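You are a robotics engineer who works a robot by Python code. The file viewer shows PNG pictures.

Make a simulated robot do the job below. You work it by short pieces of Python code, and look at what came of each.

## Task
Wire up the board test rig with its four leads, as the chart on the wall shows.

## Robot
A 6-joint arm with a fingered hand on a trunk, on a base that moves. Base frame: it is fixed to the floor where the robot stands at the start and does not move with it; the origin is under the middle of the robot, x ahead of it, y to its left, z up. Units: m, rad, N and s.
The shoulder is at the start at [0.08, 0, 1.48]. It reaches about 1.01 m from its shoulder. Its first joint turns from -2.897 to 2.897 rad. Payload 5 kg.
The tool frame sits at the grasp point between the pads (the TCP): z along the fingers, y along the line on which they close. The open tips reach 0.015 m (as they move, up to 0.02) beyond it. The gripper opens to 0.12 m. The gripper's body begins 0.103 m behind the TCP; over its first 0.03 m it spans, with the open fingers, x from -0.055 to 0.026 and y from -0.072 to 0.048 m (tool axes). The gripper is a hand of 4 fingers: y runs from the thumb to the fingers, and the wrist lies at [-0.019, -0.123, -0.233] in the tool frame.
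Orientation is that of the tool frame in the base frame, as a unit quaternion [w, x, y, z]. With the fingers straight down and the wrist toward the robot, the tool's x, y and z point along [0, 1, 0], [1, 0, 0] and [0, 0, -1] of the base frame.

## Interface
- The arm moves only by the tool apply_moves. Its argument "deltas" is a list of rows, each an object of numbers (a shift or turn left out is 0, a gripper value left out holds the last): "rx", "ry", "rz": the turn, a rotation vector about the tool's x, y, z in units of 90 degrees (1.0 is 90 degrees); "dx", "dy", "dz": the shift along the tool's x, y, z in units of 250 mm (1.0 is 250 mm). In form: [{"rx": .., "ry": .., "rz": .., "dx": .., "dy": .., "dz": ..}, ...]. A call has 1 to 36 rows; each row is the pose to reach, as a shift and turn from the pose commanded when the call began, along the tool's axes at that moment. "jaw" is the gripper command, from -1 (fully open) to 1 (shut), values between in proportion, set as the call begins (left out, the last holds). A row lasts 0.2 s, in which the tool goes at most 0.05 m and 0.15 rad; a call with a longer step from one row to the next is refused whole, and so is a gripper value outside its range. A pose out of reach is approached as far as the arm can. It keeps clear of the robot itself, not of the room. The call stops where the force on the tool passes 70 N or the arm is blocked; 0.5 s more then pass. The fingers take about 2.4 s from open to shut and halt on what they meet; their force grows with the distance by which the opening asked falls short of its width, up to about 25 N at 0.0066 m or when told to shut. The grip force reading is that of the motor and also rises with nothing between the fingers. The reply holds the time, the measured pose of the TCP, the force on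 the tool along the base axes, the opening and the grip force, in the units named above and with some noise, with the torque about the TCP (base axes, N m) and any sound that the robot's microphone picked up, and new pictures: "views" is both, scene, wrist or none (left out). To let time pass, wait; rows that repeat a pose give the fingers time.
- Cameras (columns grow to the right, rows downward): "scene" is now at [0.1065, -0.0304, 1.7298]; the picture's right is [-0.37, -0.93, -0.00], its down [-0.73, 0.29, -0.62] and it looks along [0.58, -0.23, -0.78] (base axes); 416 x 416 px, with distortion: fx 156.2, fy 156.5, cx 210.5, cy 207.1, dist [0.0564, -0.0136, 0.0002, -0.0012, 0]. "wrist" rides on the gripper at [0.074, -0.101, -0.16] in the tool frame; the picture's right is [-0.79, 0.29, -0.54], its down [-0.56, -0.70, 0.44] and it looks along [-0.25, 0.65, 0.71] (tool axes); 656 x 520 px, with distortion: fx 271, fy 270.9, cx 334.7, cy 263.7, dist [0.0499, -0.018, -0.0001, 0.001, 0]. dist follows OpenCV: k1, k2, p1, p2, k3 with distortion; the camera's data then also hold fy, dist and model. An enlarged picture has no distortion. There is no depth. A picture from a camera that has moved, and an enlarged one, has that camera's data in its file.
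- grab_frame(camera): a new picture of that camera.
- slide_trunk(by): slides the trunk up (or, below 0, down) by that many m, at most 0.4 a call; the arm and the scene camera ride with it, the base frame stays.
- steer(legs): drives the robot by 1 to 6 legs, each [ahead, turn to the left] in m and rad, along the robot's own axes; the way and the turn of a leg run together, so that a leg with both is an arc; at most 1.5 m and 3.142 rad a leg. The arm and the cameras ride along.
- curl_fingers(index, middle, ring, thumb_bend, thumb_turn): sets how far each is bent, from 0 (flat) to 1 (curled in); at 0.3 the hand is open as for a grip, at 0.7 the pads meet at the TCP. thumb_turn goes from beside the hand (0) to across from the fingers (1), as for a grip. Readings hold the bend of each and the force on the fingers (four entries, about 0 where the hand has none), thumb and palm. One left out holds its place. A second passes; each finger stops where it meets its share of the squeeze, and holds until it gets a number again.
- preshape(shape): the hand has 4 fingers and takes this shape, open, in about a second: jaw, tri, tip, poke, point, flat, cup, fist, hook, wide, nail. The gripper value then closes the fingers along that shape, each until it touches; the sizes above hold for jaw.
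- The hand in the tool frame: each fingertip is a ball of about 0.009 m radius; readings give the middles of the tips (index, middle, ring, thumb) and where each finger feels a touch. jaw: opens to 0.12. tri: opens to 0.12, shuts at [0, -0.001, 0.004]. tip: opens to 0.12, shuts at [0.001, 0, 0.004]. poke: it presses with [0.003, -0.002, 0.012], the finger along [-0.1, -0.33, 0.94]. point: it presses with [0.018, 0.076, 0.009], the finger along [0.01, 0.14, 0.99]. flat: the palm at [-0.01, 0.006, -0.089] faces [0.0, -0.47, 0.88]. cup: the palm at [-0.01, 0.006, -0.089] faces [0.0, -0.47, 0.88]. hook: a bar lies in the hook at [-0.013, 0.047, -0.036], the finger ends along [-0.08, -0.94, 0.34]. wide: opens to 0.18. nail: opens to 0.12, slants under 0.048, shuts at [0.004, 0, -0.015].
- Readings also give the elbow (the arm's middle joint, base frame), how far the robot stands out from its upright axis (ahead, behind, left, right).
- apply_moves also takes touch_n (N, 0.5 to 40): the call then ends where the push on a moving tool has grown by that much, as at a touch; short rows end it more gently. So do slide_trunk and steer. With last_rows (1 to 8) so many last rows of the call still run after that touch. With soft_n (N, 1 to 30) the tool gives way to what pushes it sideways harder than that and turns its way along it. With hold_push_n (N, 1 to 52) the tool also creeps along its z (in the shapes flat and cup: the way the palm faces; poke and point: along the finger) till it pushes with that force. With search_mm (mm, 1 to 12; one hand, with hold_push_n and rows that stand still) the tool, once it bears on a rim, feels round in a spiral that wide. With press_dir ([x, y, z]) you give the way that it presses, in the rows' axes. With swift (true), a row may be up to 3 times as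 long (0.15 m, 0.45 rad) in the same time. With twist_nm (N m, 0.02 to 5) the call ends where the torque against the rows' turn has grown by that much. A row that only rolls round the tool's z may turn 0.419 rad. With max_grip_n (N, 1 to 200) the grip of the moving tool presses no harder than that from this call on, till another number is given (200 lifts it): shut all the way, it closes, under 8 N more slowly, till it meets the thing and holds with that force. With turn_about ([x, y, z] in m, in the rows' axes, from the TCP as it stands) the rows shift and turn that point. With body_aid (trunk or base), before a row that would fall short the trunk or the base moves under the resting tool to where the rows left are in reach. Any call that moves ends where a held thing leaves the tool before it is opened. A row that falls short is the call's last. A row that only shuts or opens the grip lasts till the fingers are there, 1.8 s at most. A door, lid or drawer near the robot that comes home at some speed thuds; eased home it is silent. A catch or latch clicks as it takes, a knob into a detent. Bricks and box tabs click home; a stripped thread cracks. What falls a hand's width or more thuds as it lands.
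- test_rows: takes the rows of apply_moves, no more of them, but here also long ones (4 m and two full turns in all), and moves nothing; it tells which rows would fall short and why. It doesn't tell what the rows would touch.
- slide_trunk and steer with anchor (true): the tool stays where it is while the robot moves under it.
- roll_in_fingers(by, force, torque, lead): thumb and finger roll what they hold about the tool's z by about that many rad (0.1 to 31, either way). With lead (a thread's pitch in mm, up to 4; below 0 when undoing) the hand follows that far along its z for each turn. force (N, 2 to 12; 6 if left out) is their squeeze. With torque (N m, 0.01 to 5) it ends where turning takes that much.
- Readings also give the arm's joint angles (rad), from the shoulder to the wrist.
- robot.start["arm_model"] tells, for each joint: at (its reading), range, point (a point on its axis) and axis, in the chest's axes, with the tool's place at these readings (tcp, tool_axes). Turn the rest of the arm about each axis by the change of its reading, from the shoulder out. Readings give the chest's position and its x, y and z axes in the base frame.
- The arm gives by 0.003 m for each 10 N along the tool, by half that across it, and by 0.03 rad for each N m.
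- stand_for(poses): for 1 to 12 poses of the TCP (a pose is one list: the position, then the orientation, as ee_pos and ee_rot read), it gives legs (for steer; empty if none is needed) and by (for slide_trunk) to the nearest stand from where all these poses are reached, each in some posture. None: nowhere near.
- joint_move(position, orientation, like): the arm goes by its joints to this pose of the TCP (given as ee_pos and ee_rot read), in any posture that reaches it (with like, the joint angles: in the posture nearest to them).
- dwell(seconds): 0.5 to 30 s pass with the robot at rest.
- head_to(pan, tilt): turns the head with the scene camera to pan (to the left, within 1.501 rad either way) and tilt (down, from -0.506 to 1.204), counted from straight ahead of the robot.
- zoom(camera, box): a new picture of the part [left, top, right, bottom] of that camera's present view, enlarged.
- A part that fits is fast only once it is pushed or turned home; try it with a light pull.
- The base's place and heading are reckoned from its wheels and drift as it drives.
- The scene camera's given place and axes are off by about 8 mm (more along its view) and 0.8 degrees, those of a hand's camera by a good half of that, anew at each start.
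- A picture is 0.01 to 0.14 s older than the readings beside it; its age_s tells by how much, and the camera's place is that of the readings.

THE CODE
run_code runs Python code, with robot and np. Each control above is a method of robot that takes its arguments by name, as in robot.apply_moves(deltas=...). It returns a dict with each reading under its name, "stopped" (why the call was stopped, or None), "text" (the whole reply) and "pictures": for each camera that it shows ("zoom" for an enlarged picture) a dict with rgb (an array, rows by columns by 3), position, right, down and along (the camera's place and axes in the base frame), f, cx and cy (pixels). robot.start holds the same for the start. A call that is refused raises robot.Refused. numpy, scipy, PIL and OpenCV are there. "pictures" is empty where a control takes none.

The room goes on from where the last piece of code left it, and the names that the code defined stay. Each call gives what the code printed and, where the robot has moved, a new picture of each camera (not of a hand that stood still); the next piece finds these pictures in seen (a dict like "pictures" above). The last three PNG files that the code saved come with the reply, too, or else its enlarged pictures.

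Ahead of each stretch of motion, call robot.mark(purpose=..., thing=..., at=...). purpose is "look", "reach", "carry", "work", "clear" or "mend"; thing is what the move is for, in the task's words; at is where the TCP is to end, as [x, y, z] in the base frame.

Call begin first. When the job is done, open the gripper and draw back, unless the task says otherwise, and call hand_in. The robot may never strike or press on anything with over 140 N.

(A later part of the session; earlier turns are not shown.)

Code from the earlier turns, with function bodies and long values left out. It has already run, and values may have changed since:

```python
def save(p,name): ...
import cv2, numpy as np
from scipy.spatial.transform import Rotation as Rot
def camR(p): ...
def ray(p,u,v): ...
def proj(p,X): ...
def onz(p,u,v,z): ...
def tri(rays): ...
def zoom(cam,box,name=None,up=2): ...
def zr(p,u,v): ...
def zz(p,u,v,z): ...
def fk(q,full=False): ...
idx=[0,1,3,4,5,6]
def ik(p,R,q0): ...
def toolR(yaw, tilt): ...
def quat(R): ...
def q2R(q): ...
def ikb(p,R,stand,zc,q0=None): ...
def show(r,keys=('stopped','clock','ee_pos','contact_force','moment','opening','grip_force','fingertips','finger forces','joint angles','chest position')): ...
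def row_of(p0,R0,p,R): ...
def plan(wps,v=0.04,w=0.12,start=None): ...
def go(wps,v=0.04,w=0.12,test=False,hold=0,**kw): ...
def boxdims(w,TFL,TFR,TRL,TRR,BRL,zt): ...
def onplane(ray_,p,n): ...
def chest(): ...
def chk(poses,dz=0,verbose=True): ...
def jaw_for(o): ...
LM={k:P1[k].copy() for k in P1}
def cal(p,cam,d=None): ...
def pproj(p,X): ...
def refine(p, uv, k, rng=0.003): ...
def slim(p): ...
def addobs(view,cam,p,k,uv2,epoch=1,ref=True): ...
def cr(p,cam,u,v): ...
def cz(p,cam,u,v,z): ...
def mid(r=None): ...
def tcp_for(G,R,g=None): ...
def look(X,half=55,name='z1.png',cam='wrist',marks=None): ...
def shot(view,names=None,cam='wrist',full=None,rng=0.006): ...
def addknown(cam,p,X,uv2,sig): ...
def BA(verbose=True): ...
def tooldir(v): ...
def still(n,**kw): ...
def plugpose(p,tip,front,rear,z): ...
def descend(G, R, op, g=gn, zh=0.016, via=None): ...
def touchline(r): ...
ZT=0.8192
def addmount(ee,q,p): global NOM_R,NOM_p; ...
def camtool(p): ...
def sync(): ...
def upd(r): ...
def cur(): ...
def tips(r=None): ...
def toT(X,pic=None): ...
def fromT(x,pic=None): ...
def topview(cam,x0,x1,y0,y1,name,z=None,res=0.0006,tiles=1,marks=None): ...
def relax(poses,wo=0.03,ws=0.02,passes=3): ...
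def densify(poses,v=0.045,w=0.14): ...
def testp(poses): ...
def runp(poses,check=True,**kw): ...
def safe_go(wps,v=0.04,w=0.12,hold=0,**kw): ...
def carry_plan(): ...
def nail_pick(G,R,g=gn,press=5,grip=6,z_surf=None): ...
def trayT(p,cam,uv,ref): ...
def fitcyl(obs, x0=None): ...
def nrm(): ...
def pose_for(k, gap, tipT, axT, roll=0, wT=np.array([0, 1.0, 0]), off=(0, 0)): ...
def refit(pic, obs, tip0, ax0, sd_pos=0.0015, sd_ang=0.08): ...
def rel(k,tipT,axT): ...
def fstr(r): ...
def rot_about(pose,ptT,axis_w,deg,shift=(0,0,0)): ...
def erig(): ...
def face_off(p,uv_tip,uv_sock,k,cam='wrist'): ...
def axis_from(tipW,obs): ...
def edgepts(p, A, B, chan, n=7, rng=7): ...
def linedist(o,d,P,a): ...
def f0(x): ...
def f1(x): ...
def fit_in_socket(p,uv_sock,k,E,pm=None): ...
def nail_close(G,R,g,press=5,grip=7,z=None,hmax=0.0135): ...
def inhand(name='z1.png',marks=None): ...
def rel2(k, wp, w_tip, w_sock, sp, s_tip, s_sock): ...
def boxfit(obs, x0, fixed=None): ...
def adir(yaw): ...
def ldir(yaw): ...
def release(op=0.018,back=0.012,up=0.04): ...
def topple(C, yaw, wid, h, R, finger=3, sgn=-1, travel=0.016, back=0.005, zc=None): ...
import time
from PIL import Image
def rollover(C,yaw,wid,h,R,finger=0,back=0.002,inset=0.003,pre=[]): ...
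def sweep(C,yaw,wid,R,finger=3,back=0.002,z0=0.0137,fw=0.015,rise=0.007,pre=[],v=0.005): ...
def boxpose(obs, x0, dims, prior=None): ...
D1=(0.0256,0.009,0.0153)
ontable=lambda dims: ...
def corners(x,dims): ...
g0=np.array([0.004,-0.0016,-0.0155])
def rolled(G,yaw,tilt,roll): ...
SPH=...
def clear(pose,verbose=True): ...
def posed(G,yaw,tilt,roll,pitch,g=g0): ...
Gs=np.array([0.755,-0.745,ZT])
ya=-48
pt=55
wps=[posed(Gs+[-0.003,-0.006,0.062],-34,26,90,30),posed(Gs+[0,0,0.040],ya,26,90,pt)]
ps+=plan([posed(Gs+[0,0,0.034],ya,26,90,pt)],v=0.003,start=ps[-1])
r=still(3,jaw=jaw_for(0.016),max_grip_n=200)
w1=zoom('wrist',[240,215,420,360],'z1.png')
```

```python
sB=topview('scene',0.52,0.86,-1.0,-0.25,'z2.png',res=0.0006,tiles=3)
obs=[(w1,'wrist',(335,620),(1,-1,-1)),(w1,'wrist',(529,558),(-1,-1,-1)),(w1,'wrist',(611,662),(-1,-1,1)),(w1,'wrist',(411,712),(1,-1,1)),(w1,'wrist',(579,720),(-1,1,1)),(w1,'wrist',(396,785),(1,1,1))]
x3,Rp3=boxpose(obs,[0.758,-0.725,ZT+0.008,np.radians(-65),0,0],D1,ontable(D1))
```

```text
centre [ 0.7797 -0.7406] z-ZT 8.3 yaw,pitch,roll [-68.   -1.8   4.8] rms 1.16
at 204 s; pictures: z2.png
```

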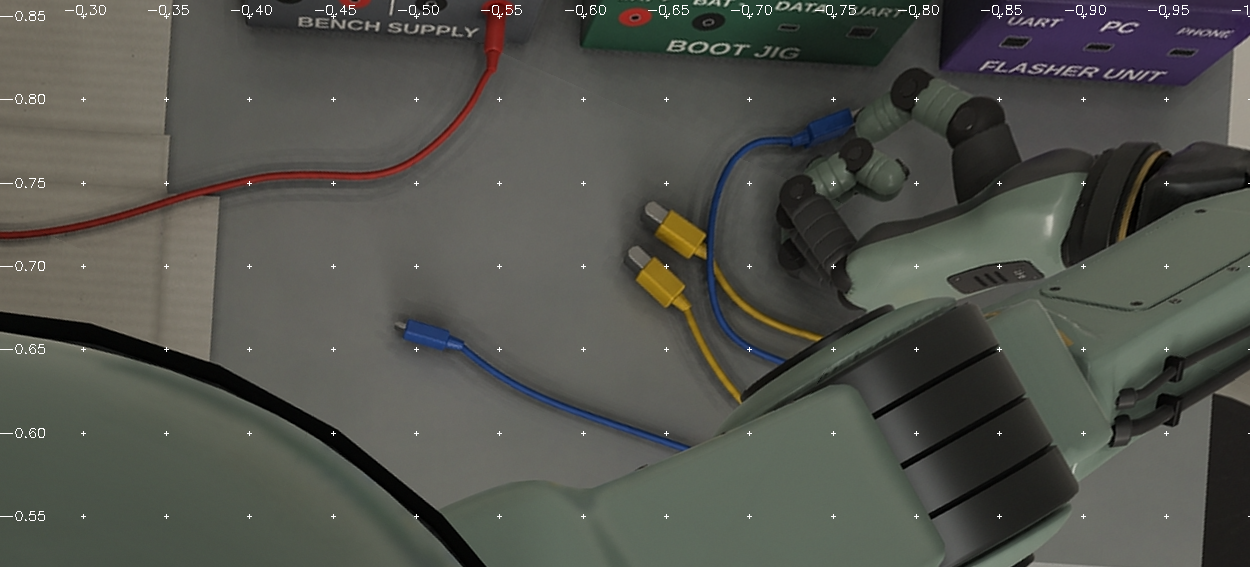

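```python
def H(G,yaw,tilt,g=g0):
    R=toolR(yaw,tilt);return tcp_for(G,R,g),R
c2=np.array([0.6576,-0.505,ZT]);y2_=72.8
G2=c2-adir(y2_)*(0.0128+0.0042)
p0,R0=cur();Gc=fromT(g0)
tr=[posed(Gc+[-0.004,-0.012,0.045],-44,26,85,42),posed([0.72,-0.72,ZT+0.125],-10,26,50,10),posed([0.675,-0.60,ZT+0.10],45,26,10,0),H(G2+[0,0,0.045],y2_,26),H(G2+[0,0,0.02],y2_,26)]
for w_ in tr: clear(w_)
ps=plan(tr,v=0.04,w=0.135);print();chk(ps);print(testp(ps))
up=[H(G2+[0,0,0.012],y2_,26),H([0.645,-0.56,0.90],70,30),H([0.635,-0.68,1.02],60,42),H([0.665,-0.75,1.20],42,62),H([0.73,-0.75,1.36],25,78),H([0.765,-0.75,1.47],15,85),H([0.735,-0.90,1.47],15,85)]
dn=[H([0.73,-0.89,1.42],15,82),H([0.705,-0.80,1.34],8,76),H([0.75,-0.70,1.24],-8,68),H([0.775,-0.60,1.13],5,55),H([0.73,-0.51,1.02],25,35),H([0.68,-0.42,0.90],25,12)]
for dz in (0,0.1):
    st,zc=chest();q=None
    for w_ in up+dn:
        q,e=ikb(*w_,st,zc+dz,q);print(dz,(w_[0]).round(2),q[idx].round(2),round(e,4))
```

```text
table iPIP 39  box tIP 56 table iPIP 93  box iTip 104 table iDIP 88  box iPIP 117 table iTip 36  box iPIP 125 table iTip 11  box iPIP 125 
n 26 worst 0.0 min [ 0.89 -0.25  0.67  0.26 -2.   -0.57] max [ 1.02  0.67  2.06  0.72 -1.36  2.17] end [ 0.93 -0.24  1.88  0.72 -1.36 -0.57]
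every row is in reach
0 [ 0.66 -0.52  0.82] [ 0.93 -0.24  1.85  0.73 -1.35 -0.58] 0.0
0 [ 0.65 -0.56  0.88] [ 1.05 -0.16  1.97  0.78 -1.56 -0.47] 0.0
0 [ 0.64 -0.67  1.01] [ 1.27  0.13  1.92  0.97 -1.8  -0.17] 0.0
0 [ 0.67 -0.74  1.19] [ 1.32  0.33  2.01  1.17 -1.71  0.47] 0.0
0 [ 0.74 -0.75  1.35] [ 1.17  0.44  2.24  0.97 -1.48  1.07] 0.0
0 [ 0.78 -0.75  1.46] [ 1.02  0.63  2.33  0.68 -1.5   1.4 ] 0.0
0 [ 0.75 -0.9   1.46] [ 1.22  0.77  1.91  0.91 -1.35  1.16] 0.0
0 [ 0.74 -0.89  1.41] [ 1.23  0.68  1.94  0.9  -1.35  1.08] 0.0
0 [ 0.72 -0.8   1.33] [ 1.17  0.38  2.31  0.68 -1.41  1.14] 0.0
0 [ 0.76 -0.7   1.23] [ 0.67  0.06  2.49 -0.11 -1.28  1.4 ] 0.0
0 [ 0.79 -0.6   1.12] [ 0.48 -0.12  2.43 -0.13 -1.22  1.28] 0.0
0 [ 0.74 -0.51  1.01] [ 0.4  -0.3   2.41 -0.04 -1.25  0.9 ] 0.0
0 [ 0.68 -0.42  0.88] [-0.15 -0.37  2.22 -0.55 -1.45  1.27] 0.0
0.1 [ 0.66 -0.52  0.82] [ 0.93 -0.19  1.51  0.8  -1.13 -0.8 ] 0.0
0.1 [ 0.65 -0.56  0.88] [ 1.05 -0.16  1.67  0.8  -1.35 -0.68] 0.0
0.1 [ 0.64 -0.67  1.01] [ 1.27  0.08  1.68  0.94 -1.63 -0.4 ] 0.0
0.1 [ 0.67 -0.74  1.19] [ 1.32  0.21  1.85  1.15 -1.6   0.21] 0.0
0.1 [ 0.74 -0.75  1.35] [ 1.17  0.24  2.16  1.01 -1.32  0.82] 0.0
0.1 [ 0.78 -0.75  1.46] [ 1.02  0.37  2.3   0.71 -1.28  1.22] 0.0
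0.1 [ 0.75 -0.9   1.46] [ 1.22  0.58  1.88  0.96 -1.22  0.98] 0.0
0.1 [ 0.74 -0.89  1.41] [ 1.23  0.5   1.9   0.96 -1.21  0.89] 0.0
0.1 [ 0.72 -0.8   1.33] [ 1.17  0.17  2.21  0.74 -1.18  0.93] 0.0
0.1 [ 0.76 -0.7   1.23] [ 0.67 -0.13  2.31 -0.13 -0.92  1.45] 0.0
0.1 [ 0.79 -0.6   1.12] [ 0.48 -0.25  2.21 -0.16 -0.88  1.34] 0.0
0.1 [ 0.74 -0.51  1.01] [ 0.4  -0.37  2.16 -0.04 -0.93  0.92] 0.0
0.1 [ 0.68 -0.42  0.88] [-0.15 -0.37  1.93 -0.59 -1.2   1.43] 0.0
at 204 s; pictures: scene, wrist
```

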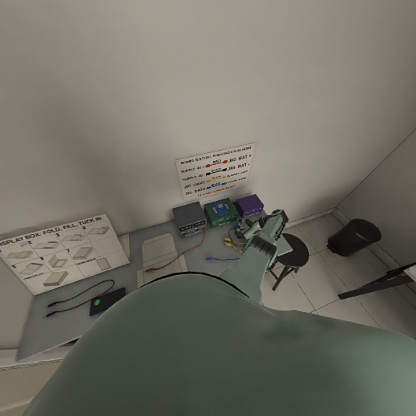

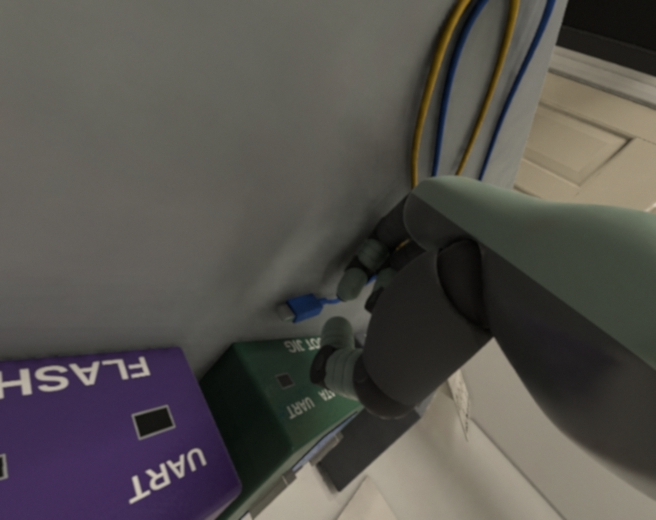

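```python
robot.mark(purpose='reach',thing='blue lead, small plug',at=[float(x) for x in H(G2+[0,0,0.012],y2_,26)[0]])
ps=plan(tr[:-1]+[H(G2+[0,0,0.028],y2_,26)],v=0.04,w=0.135)
r=runp(ps,jaw=jaw_for(0.019));show(r,('stopped','opening','finger forces','contact_force','fingertips'))
w1=inhand('z1.png')
sB=topview('scene',0.52,0.86,-1.0,-0.45,'z2.png',res=0.0005,tiles=2)
```

```text
stopped : None
opening : 0.0192
finger forces : [0.1, 0.1, 0.1, 0.0, 0.1, 0.1]
contact_force : [-0.4, 0.4, 0.1]
fingertips : [[0.004, 0.0194, -0.0155], [-0.0107, -0.0041, -0.0552], [-0.0329, -0.0079, -0.066], [0.0031, -0.0196, -0.0161]]
at 210 s; pictures: scene, wrist, z1.png, z2.png
```

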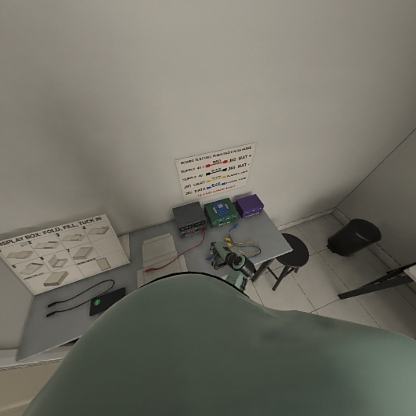

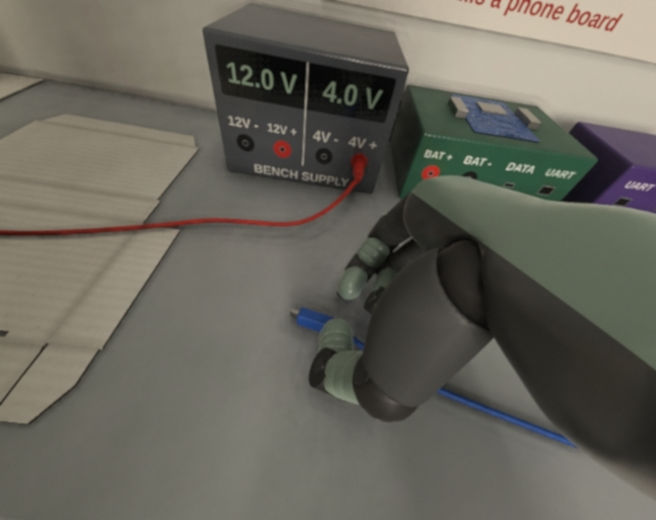

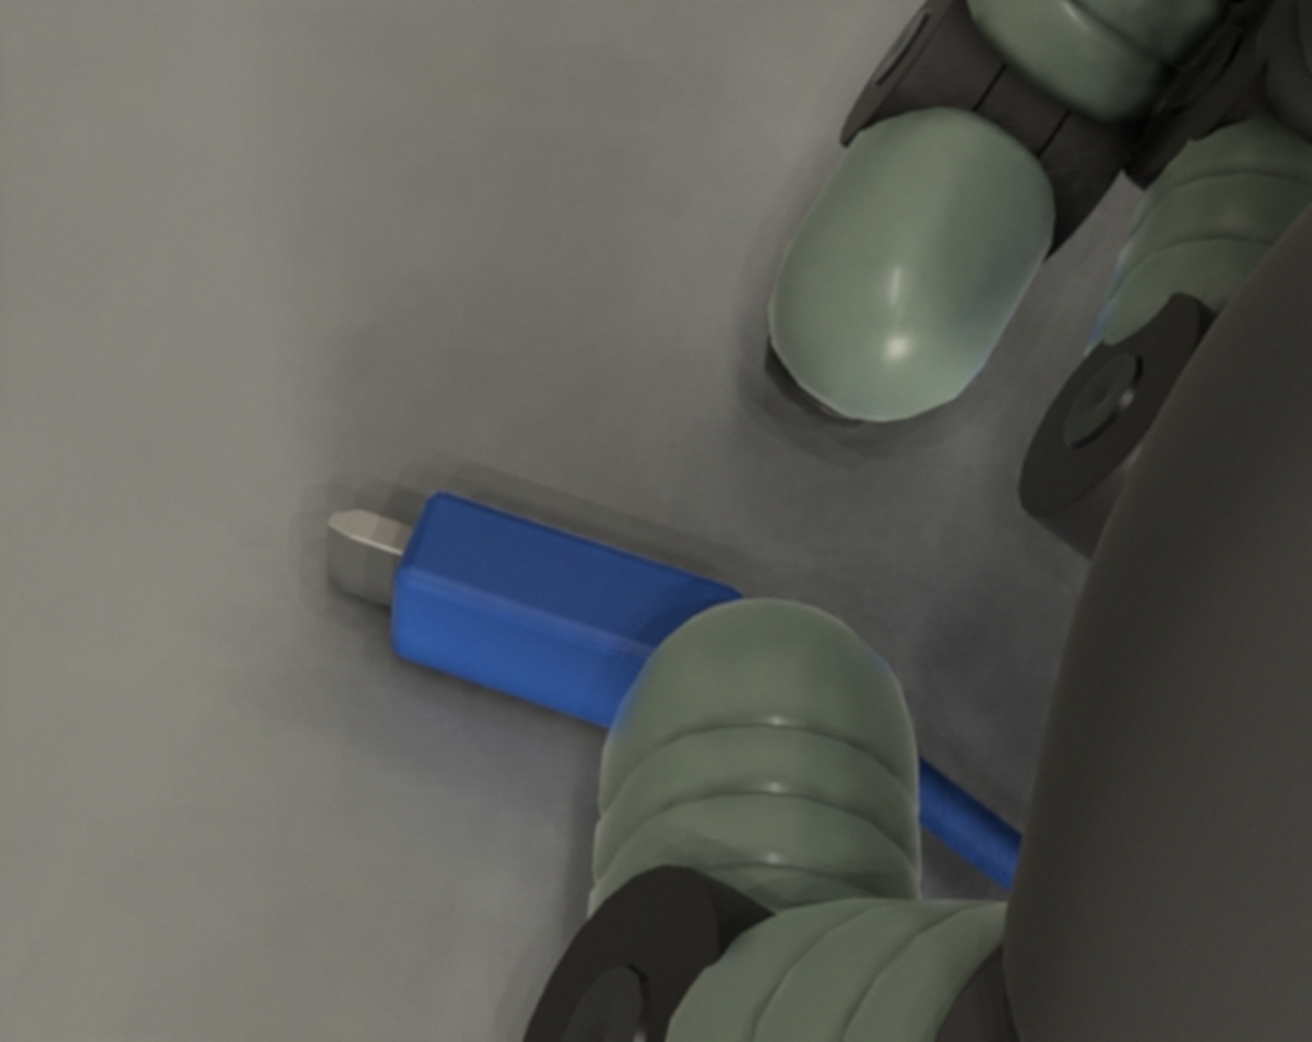

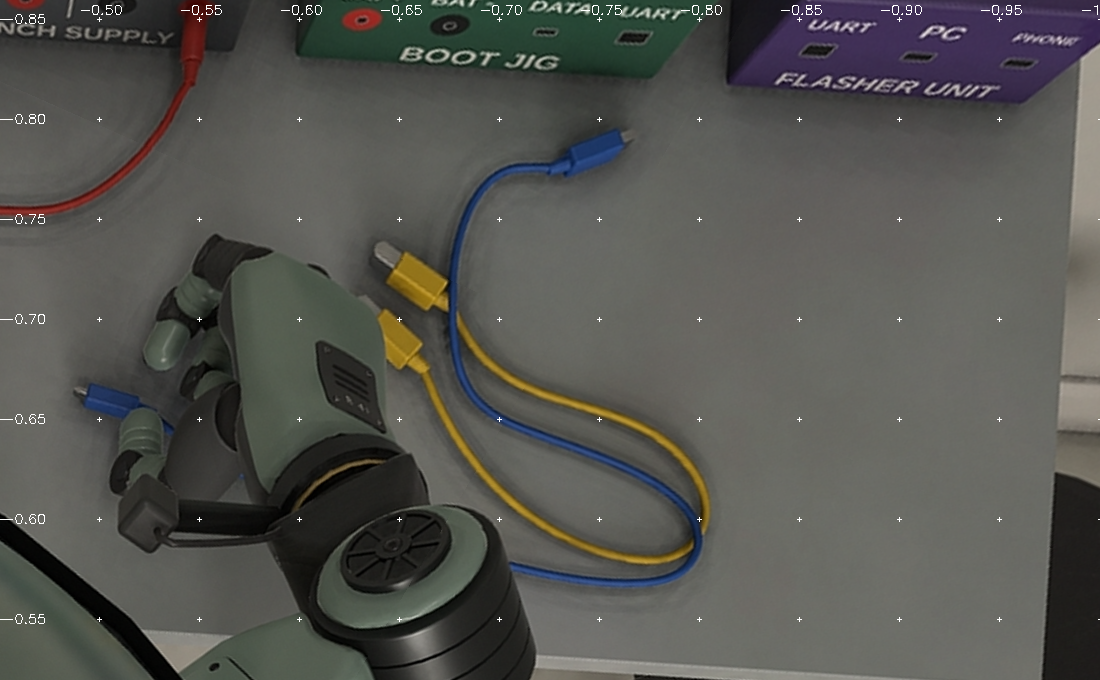

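```python
D2=(0.0256,0.0083,0.012)
obs=[(w1,'wrist',(394,572),(1,1,1)),(w1,'wrist',(435,488),(1,-1,1)),(w1,'wrist',(389,656),(1,1,-1)),(w1,'wrist',(752,594),(-1,-1,1))]
x2,Rp2=boxpose(obs,[0.6576,-0.505,ZT+0.006,np.radians(73),0,0],D2,lambda x,R:ontable(D2)(x,R)+[x[4]/0.02,x[5]/0.03])
yw=np.degrees(x2[3]);G=np.array([x2[0],x2[1],ZT])-adir(yw)*0.005+ldir(yw)*0.001;R=toolR(yw,26)
r=safe_go([H(G+[0,0,0.024],yw,26),H(G+[0,0,0.017],yw,26)],v=0.008)
r=nail_close(G,R,g0,press=4,grip=7,hmax=0.0145)
w1=inhand('z1.png')
```

```text
centre [ 0.6553 -0.5051] z-ZT 6.2 yaw,pitch,roll [72.7 -0.2  1. ] rms 0.33
STOPPED stopped in row 6: the force on the tool changed by as much as was asked; the commanded pose now lies on the row's line, as far along as the tool got
touch [-0.7, 0.2, -0.3] [-0.02, 0.01, -0.02] [0.0, 0.1, 0.1, 0.0, 0.0, 0.0] [0.8317 0.8321] []
press [-2.0, -0.2, 5.0] [0.0, 0.0, 0.0, 0.1, 4.3, 0.1] [0.8309 0.8314]
opening : 0.0046
grip_force : 6.4
finger forces : [7.0, 0.0, 0.1, 0.0, 8.8, 0.0]
fingertips : [[0.006, 0.0092, -0.0151], [-0.0116, -0.004, -0.0651], [-0.0333, -0.0068, -0.0755], [0.0045, -0.0145, -0.0175]]
contact_force : [-0.4, 0.7, 4.5]
[0.8303 0.8317] ['mean force: [-0.09, 0.37, 3.24]', 'touch: [[0.0035, 0.0039, -0.013], -, -, [0.0027, -0.0102, -0.0128]]']
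at 215 s; pictures: scene, wrist, z1.png
```

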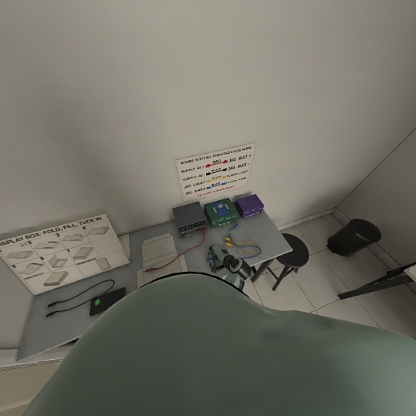

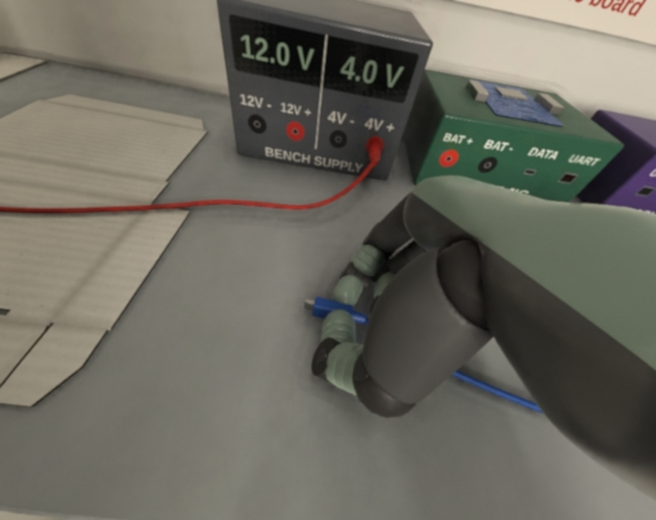

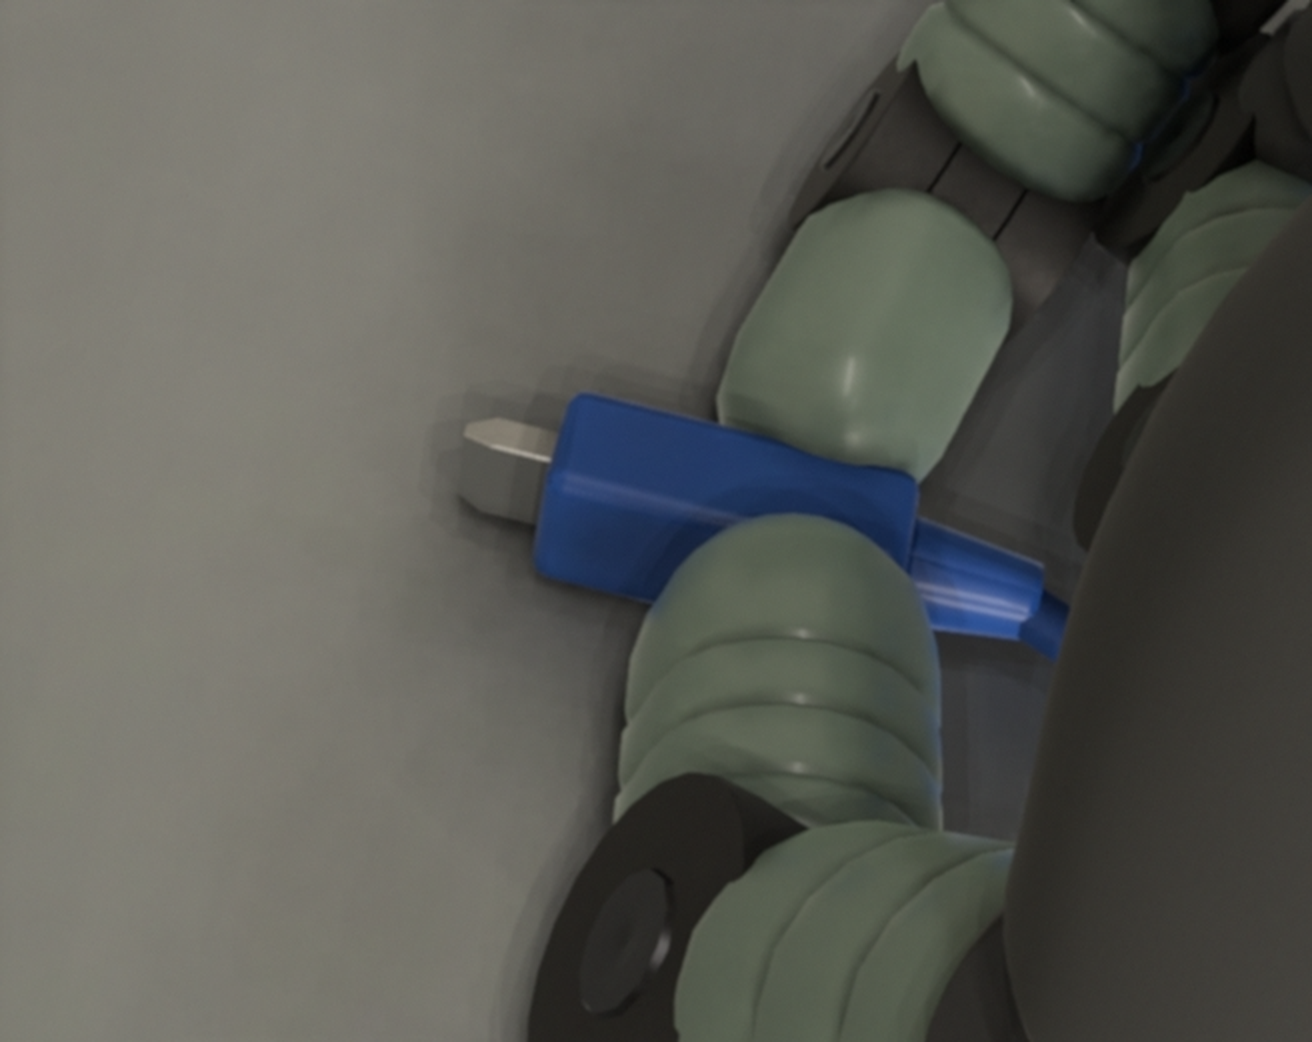

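```python
Gp=fromT(g0)
up=[H(Gp+[0,-0.004,0.02],yw,26),H([0.640,-0.565,0.91],70,31),H([0.630,-0.68,1.03],60,43)]
robot.mark(purpose='carry',thing='blue lead (lift it to lay the wide plug flat)',at=[float(x) for x in H([0.735,-0.90,1.47],15,85)[0]])
r=safe_go(up,v=0.035,w=0.1);show(r,('stopped','opening','finger forces','contact_force'));print(touchline(r))
w1=inhand('z1.png')
sB=topview('scene',0.52,0.86,-1.0,-0.45,'z2.png',res=0.0005,tiles=2)
```

```text
stopped : None
opening : 0.0036
finger forces : [3.2, 0.1, 0.0, 0.1, 3.1, 0.1]
contact_force : [-0.6, 0.2, 0.7]
['touch: [[0.0049, 0.0032, -0.0153], -, -, [0.0044, -0.0062, -0.0165]]']
at 218 s; pictures: scene, wrist, z1.png, z2.png
```

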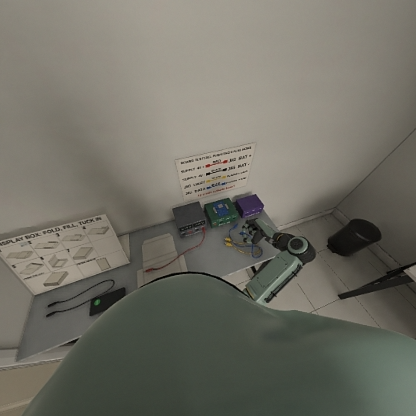

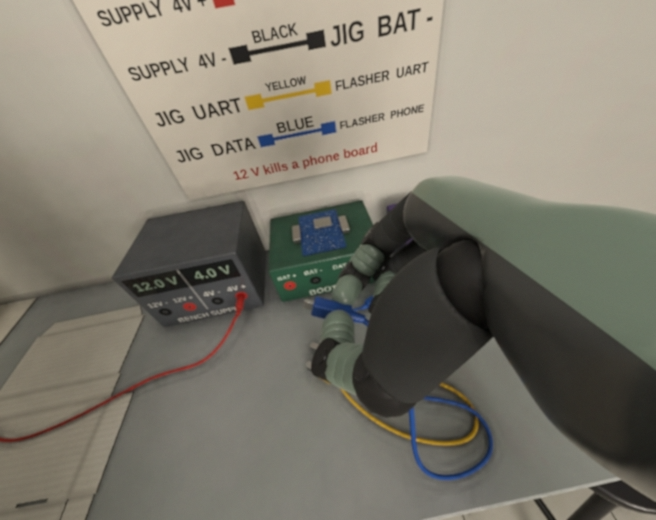

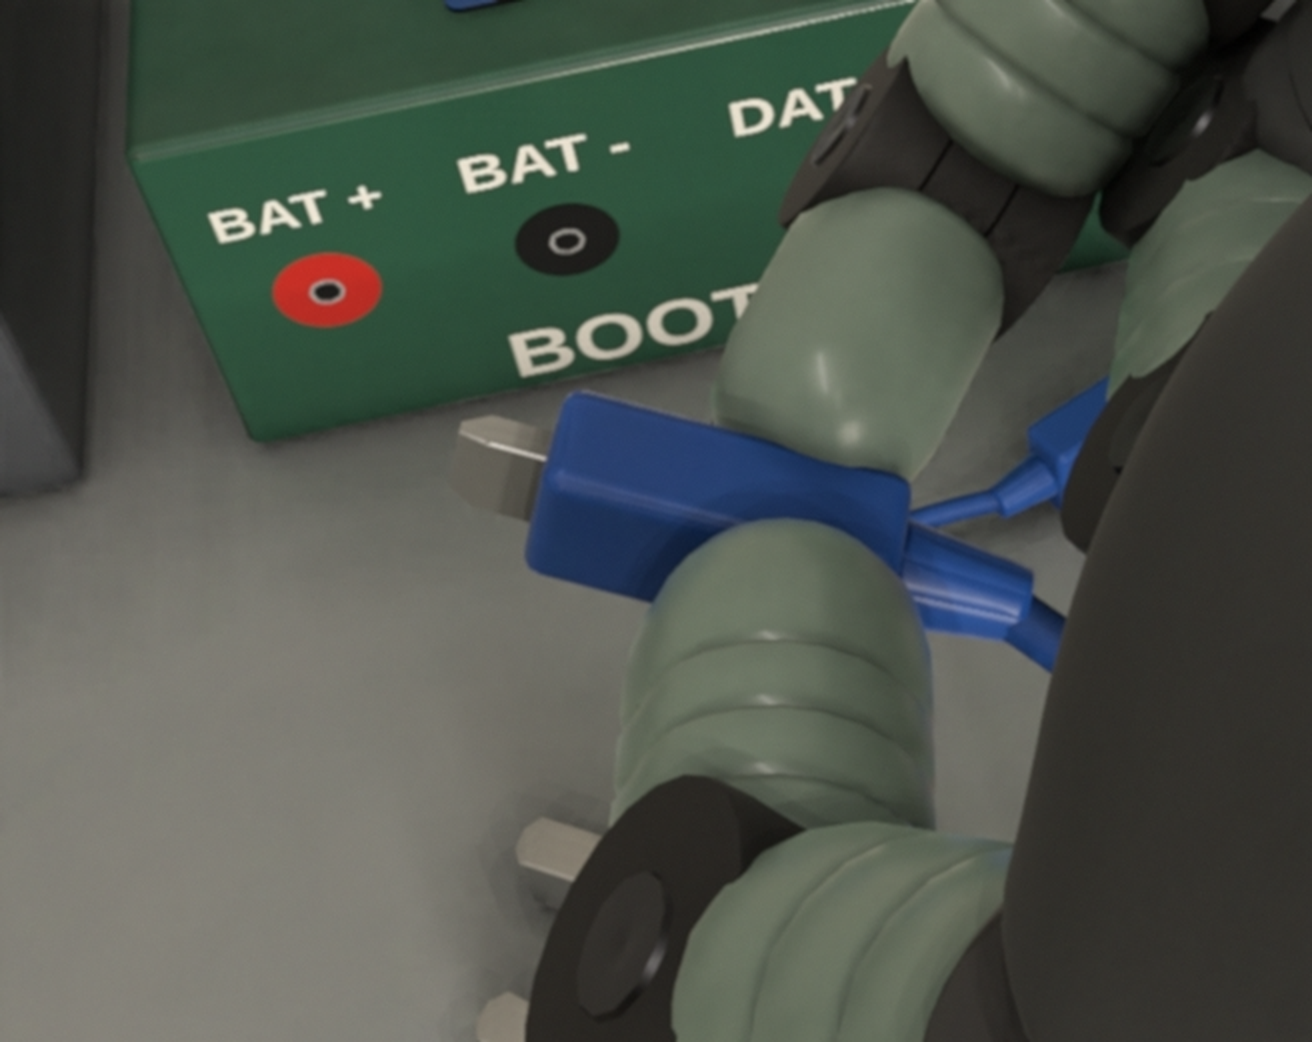

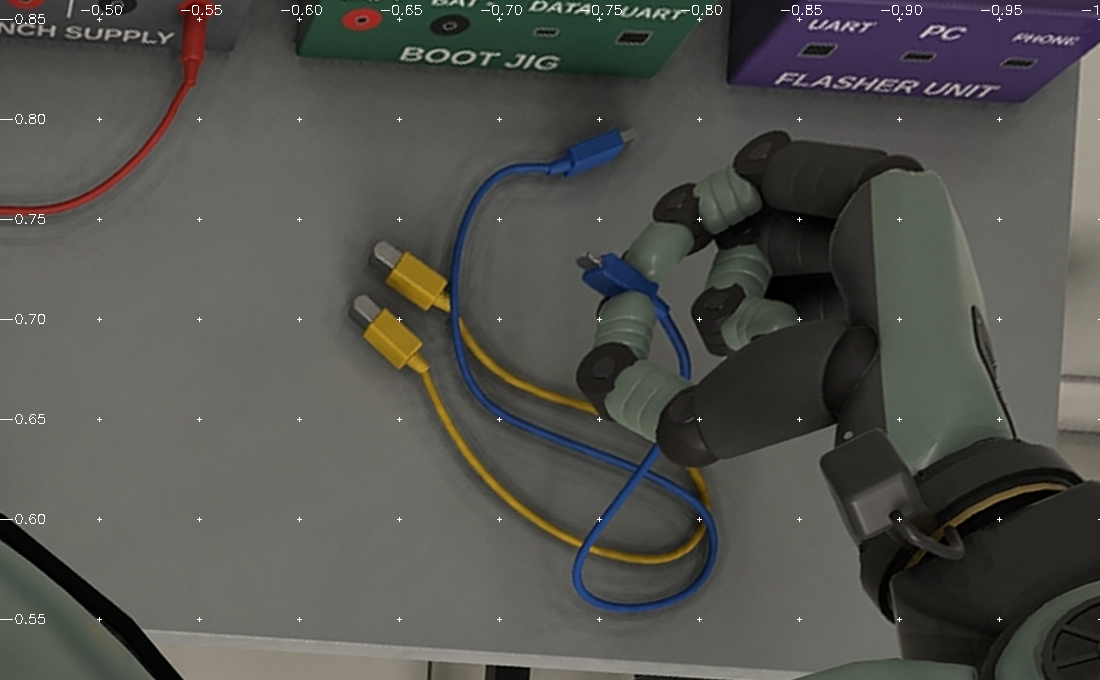

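```python
r=safe_go([H([0.645,-0.735,1.14],50,55),H([0.675,-0.73,1.25],40,66)],v=0.035,w=0.1);show(r,('stopped','opening','finger forces','contact_force'));print(touchline(r))
w1=inhand('z1.png')
sB=topview('scene',0.52,0.86,-1.0,-0.45,'z2.png',res=0.0005,tiles=2)
```

```text
stopped : None
opening : 0.0035
finger forces : [2.9, 0.1, 0.0, 0.0, 3.0, 0.0]
contact_force : [0.3, 0.2, -0.5]
['touch: [[0.0052, 0.0033, -0.0154], -, -, [0.0046, -0.0058, -0.016]]']
at 220 s; pictures: scene, wrist, z1.png, z2.png
```

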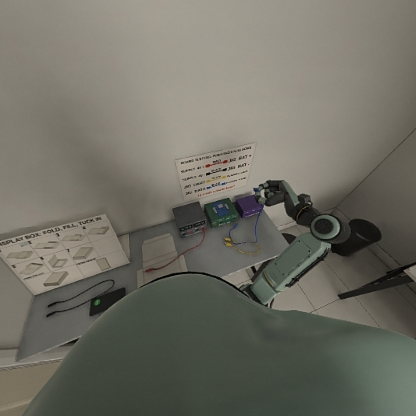

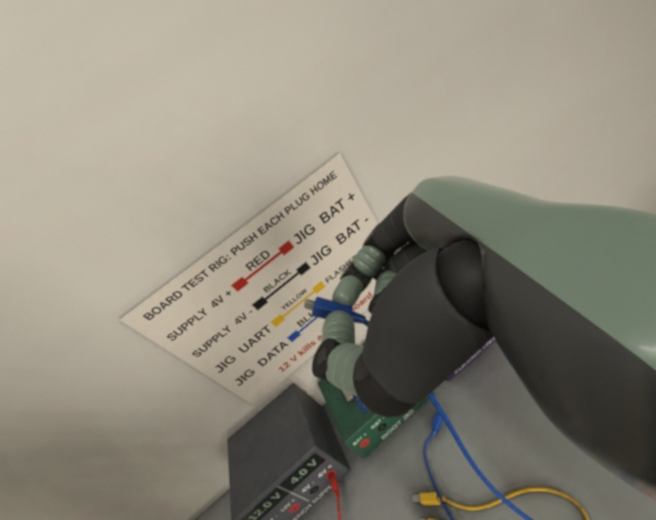

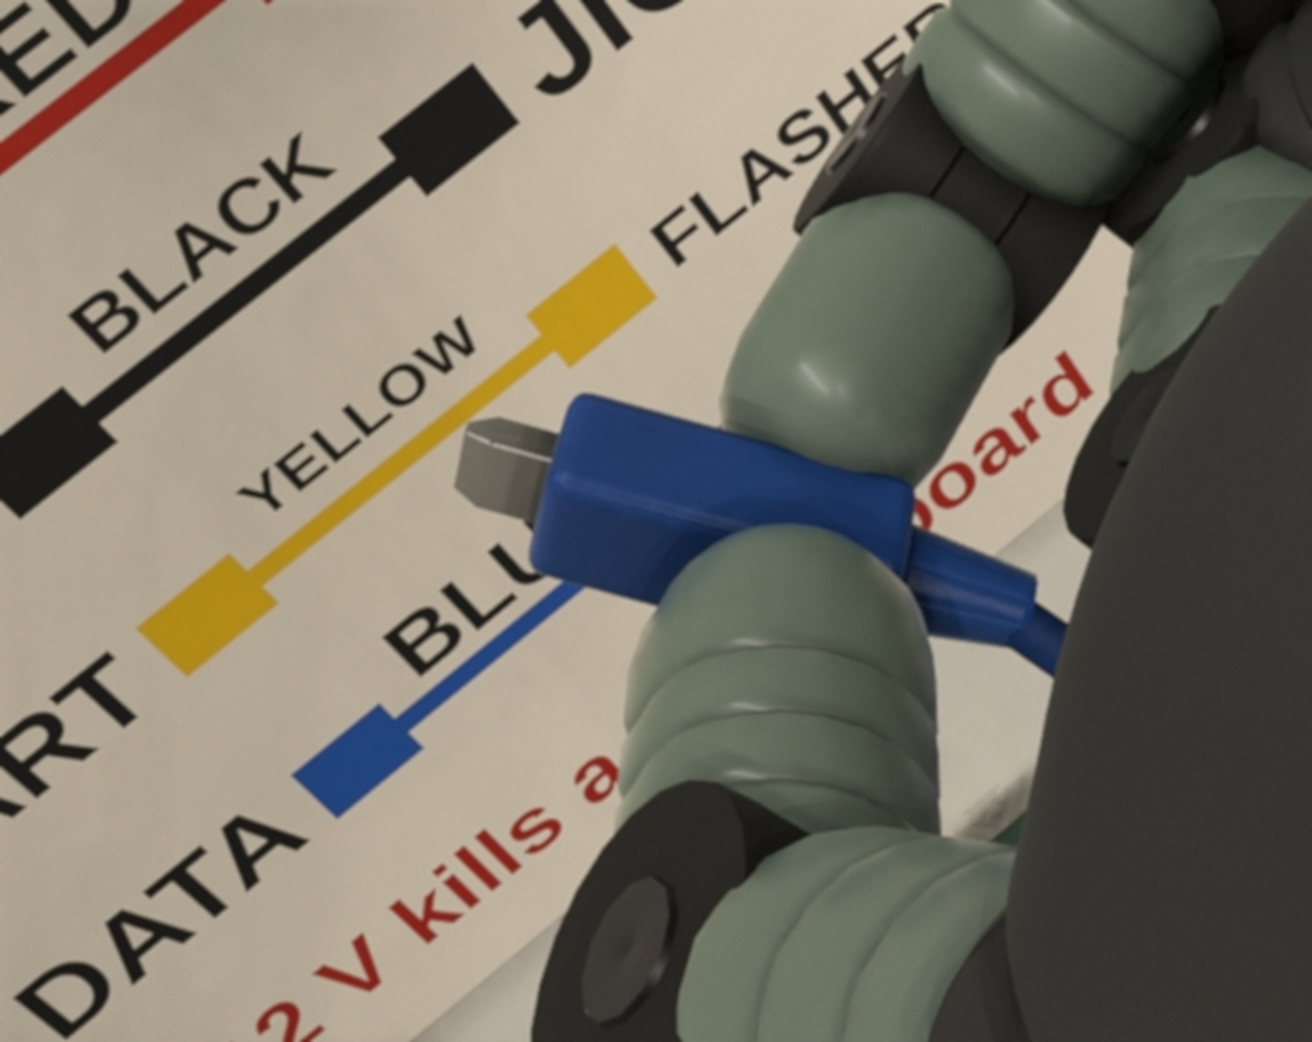

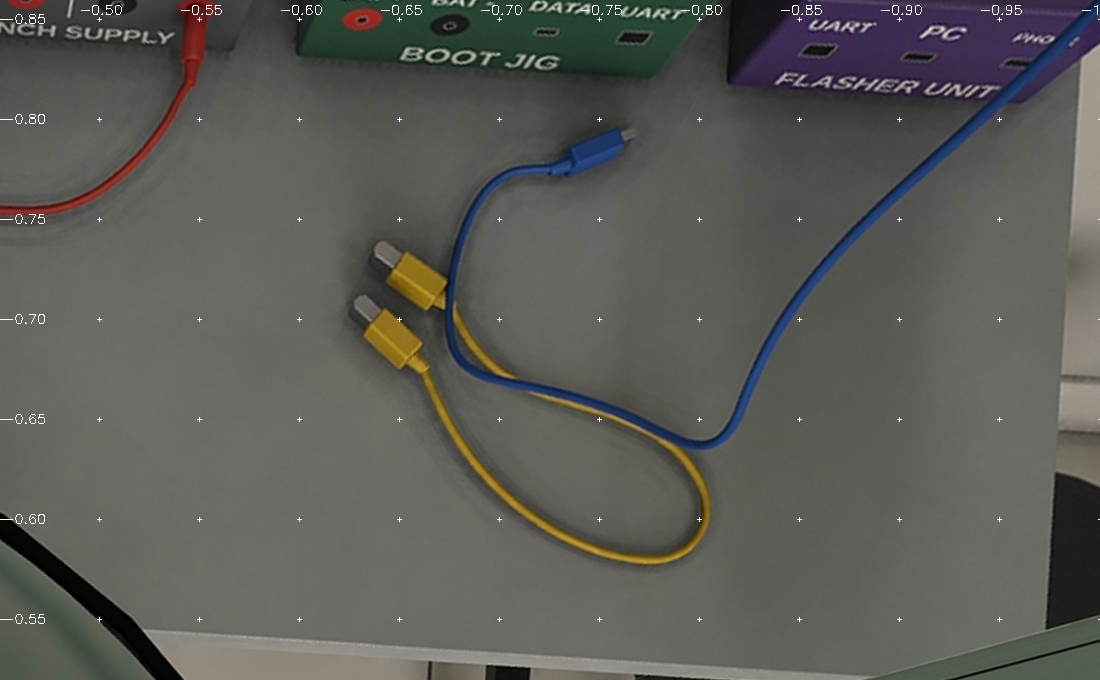

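```python
wps=[H([0.725,-0.715,1.35],28,78),H([0.762,-0.725,1.43],18,84),H([0.765,-0.735,1.48],15,86)]
ps=plan(wps,v=0.03,w=0.1);chk(ps)
r=runp(ps);show(r,('stopped','opening','finger forces','contact_force'));print(touchline(r),fromT(g0))
w1=inhand('z1.png')
s4=look(np.array([0.765,-0.74,0.86]),half=18,name='z3.png',cam='scene')
```

```text
n 10 worst 0.0 min [ 1.    0.35  2.16  0.66 -1.67  0.71] max [ 1.29  0.64  2.37  1.18 -1.46  1.44] end [ 1.    0.64  2.36  0.66 -1.52  1.44]
stopped : None
opening : 0.0037
finger forces : [3.4, 0.0, 0.1, 0.0, 3.4, 0.0]
contact_force : [-0.3, -0.1, 0.0]
['touch: [[0.005, 0.0031, -0.0143], -, -, [0.004, -0.0056, -0.0166]]'] [ 0.7642 -0.7367  1.4794]
at 224 s; pictures: scene, wrist, z1.png, z3.png
```

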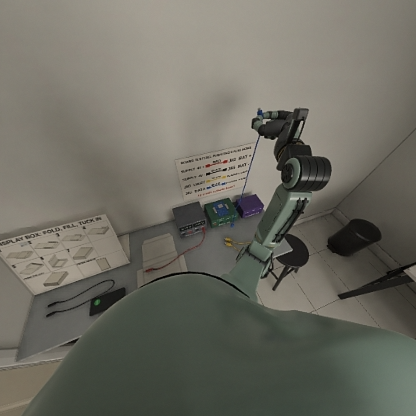

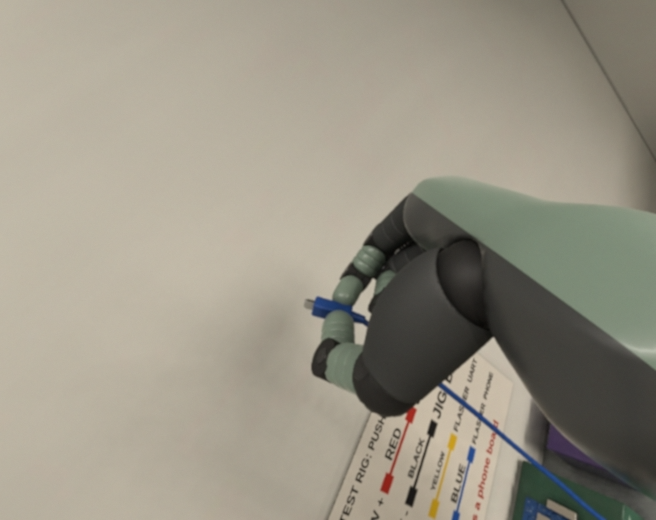

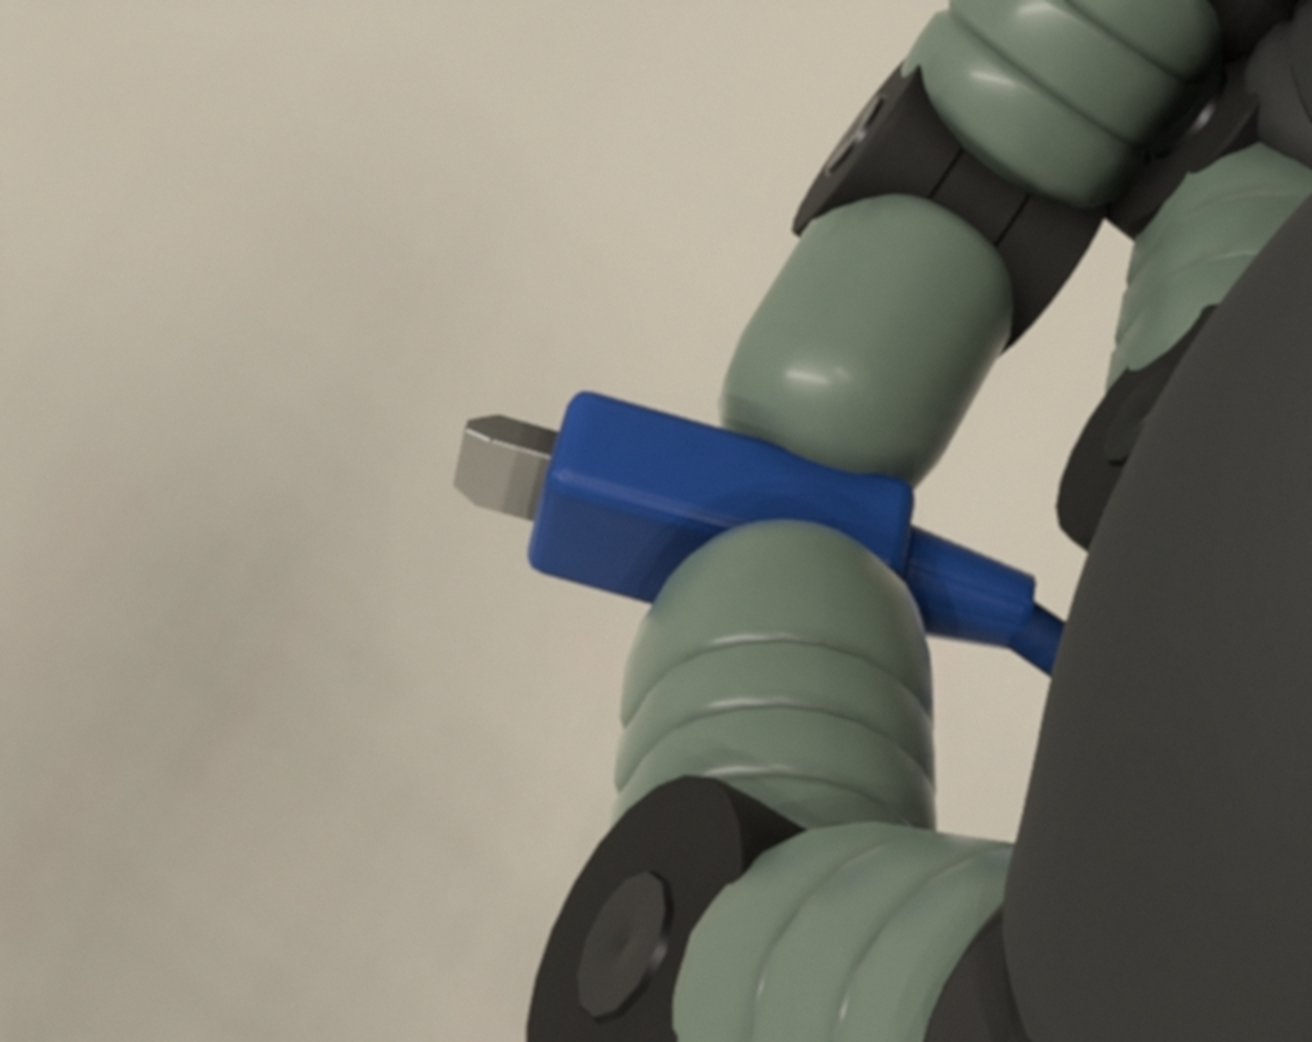

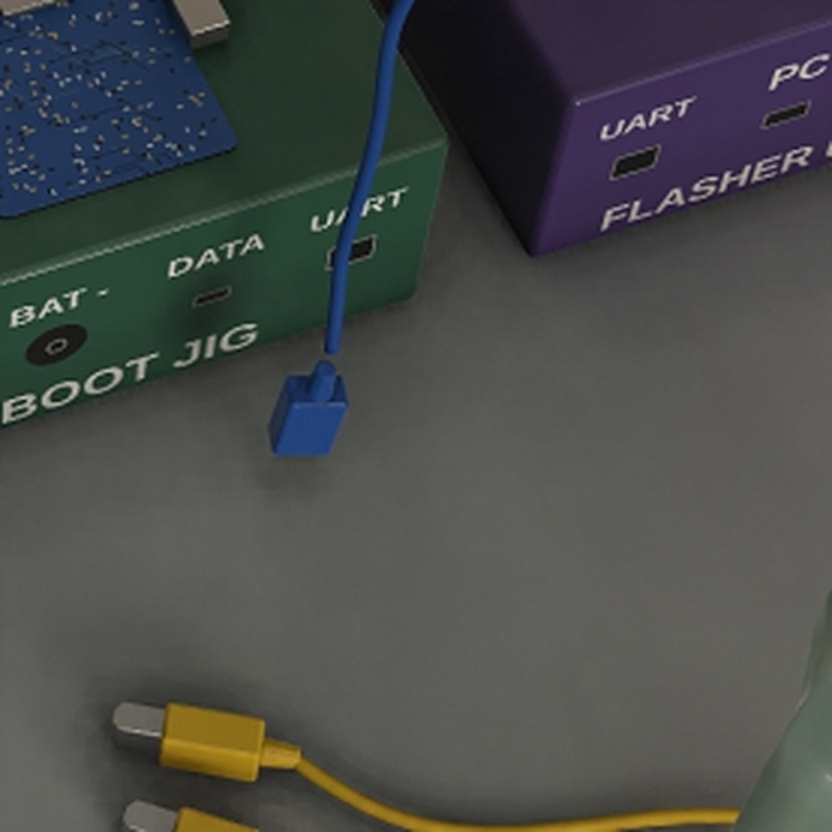

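```python
ims=[];pics=[]
for i in range(6):
    p=look(np.array([0.765,-0.74,0.86]),half=12,name=None,cam='scene');pics.append(p);ims.append(p['rgb']);print(p.get('age_s'));time.sleep(0.15)
M=np.vstack([np.hstack(ims[:3]),np.hstack(ims[3:])]);Image.fromarray(M).save('z1.png')
w2=look(np.array([0.765,-0.74,0.86]),half=40,name='z2.png')
```

```text
0.041
0.041
0.03
0.03
0.053
0.042
at 228 s; pictures: z1.png, z2.png
```

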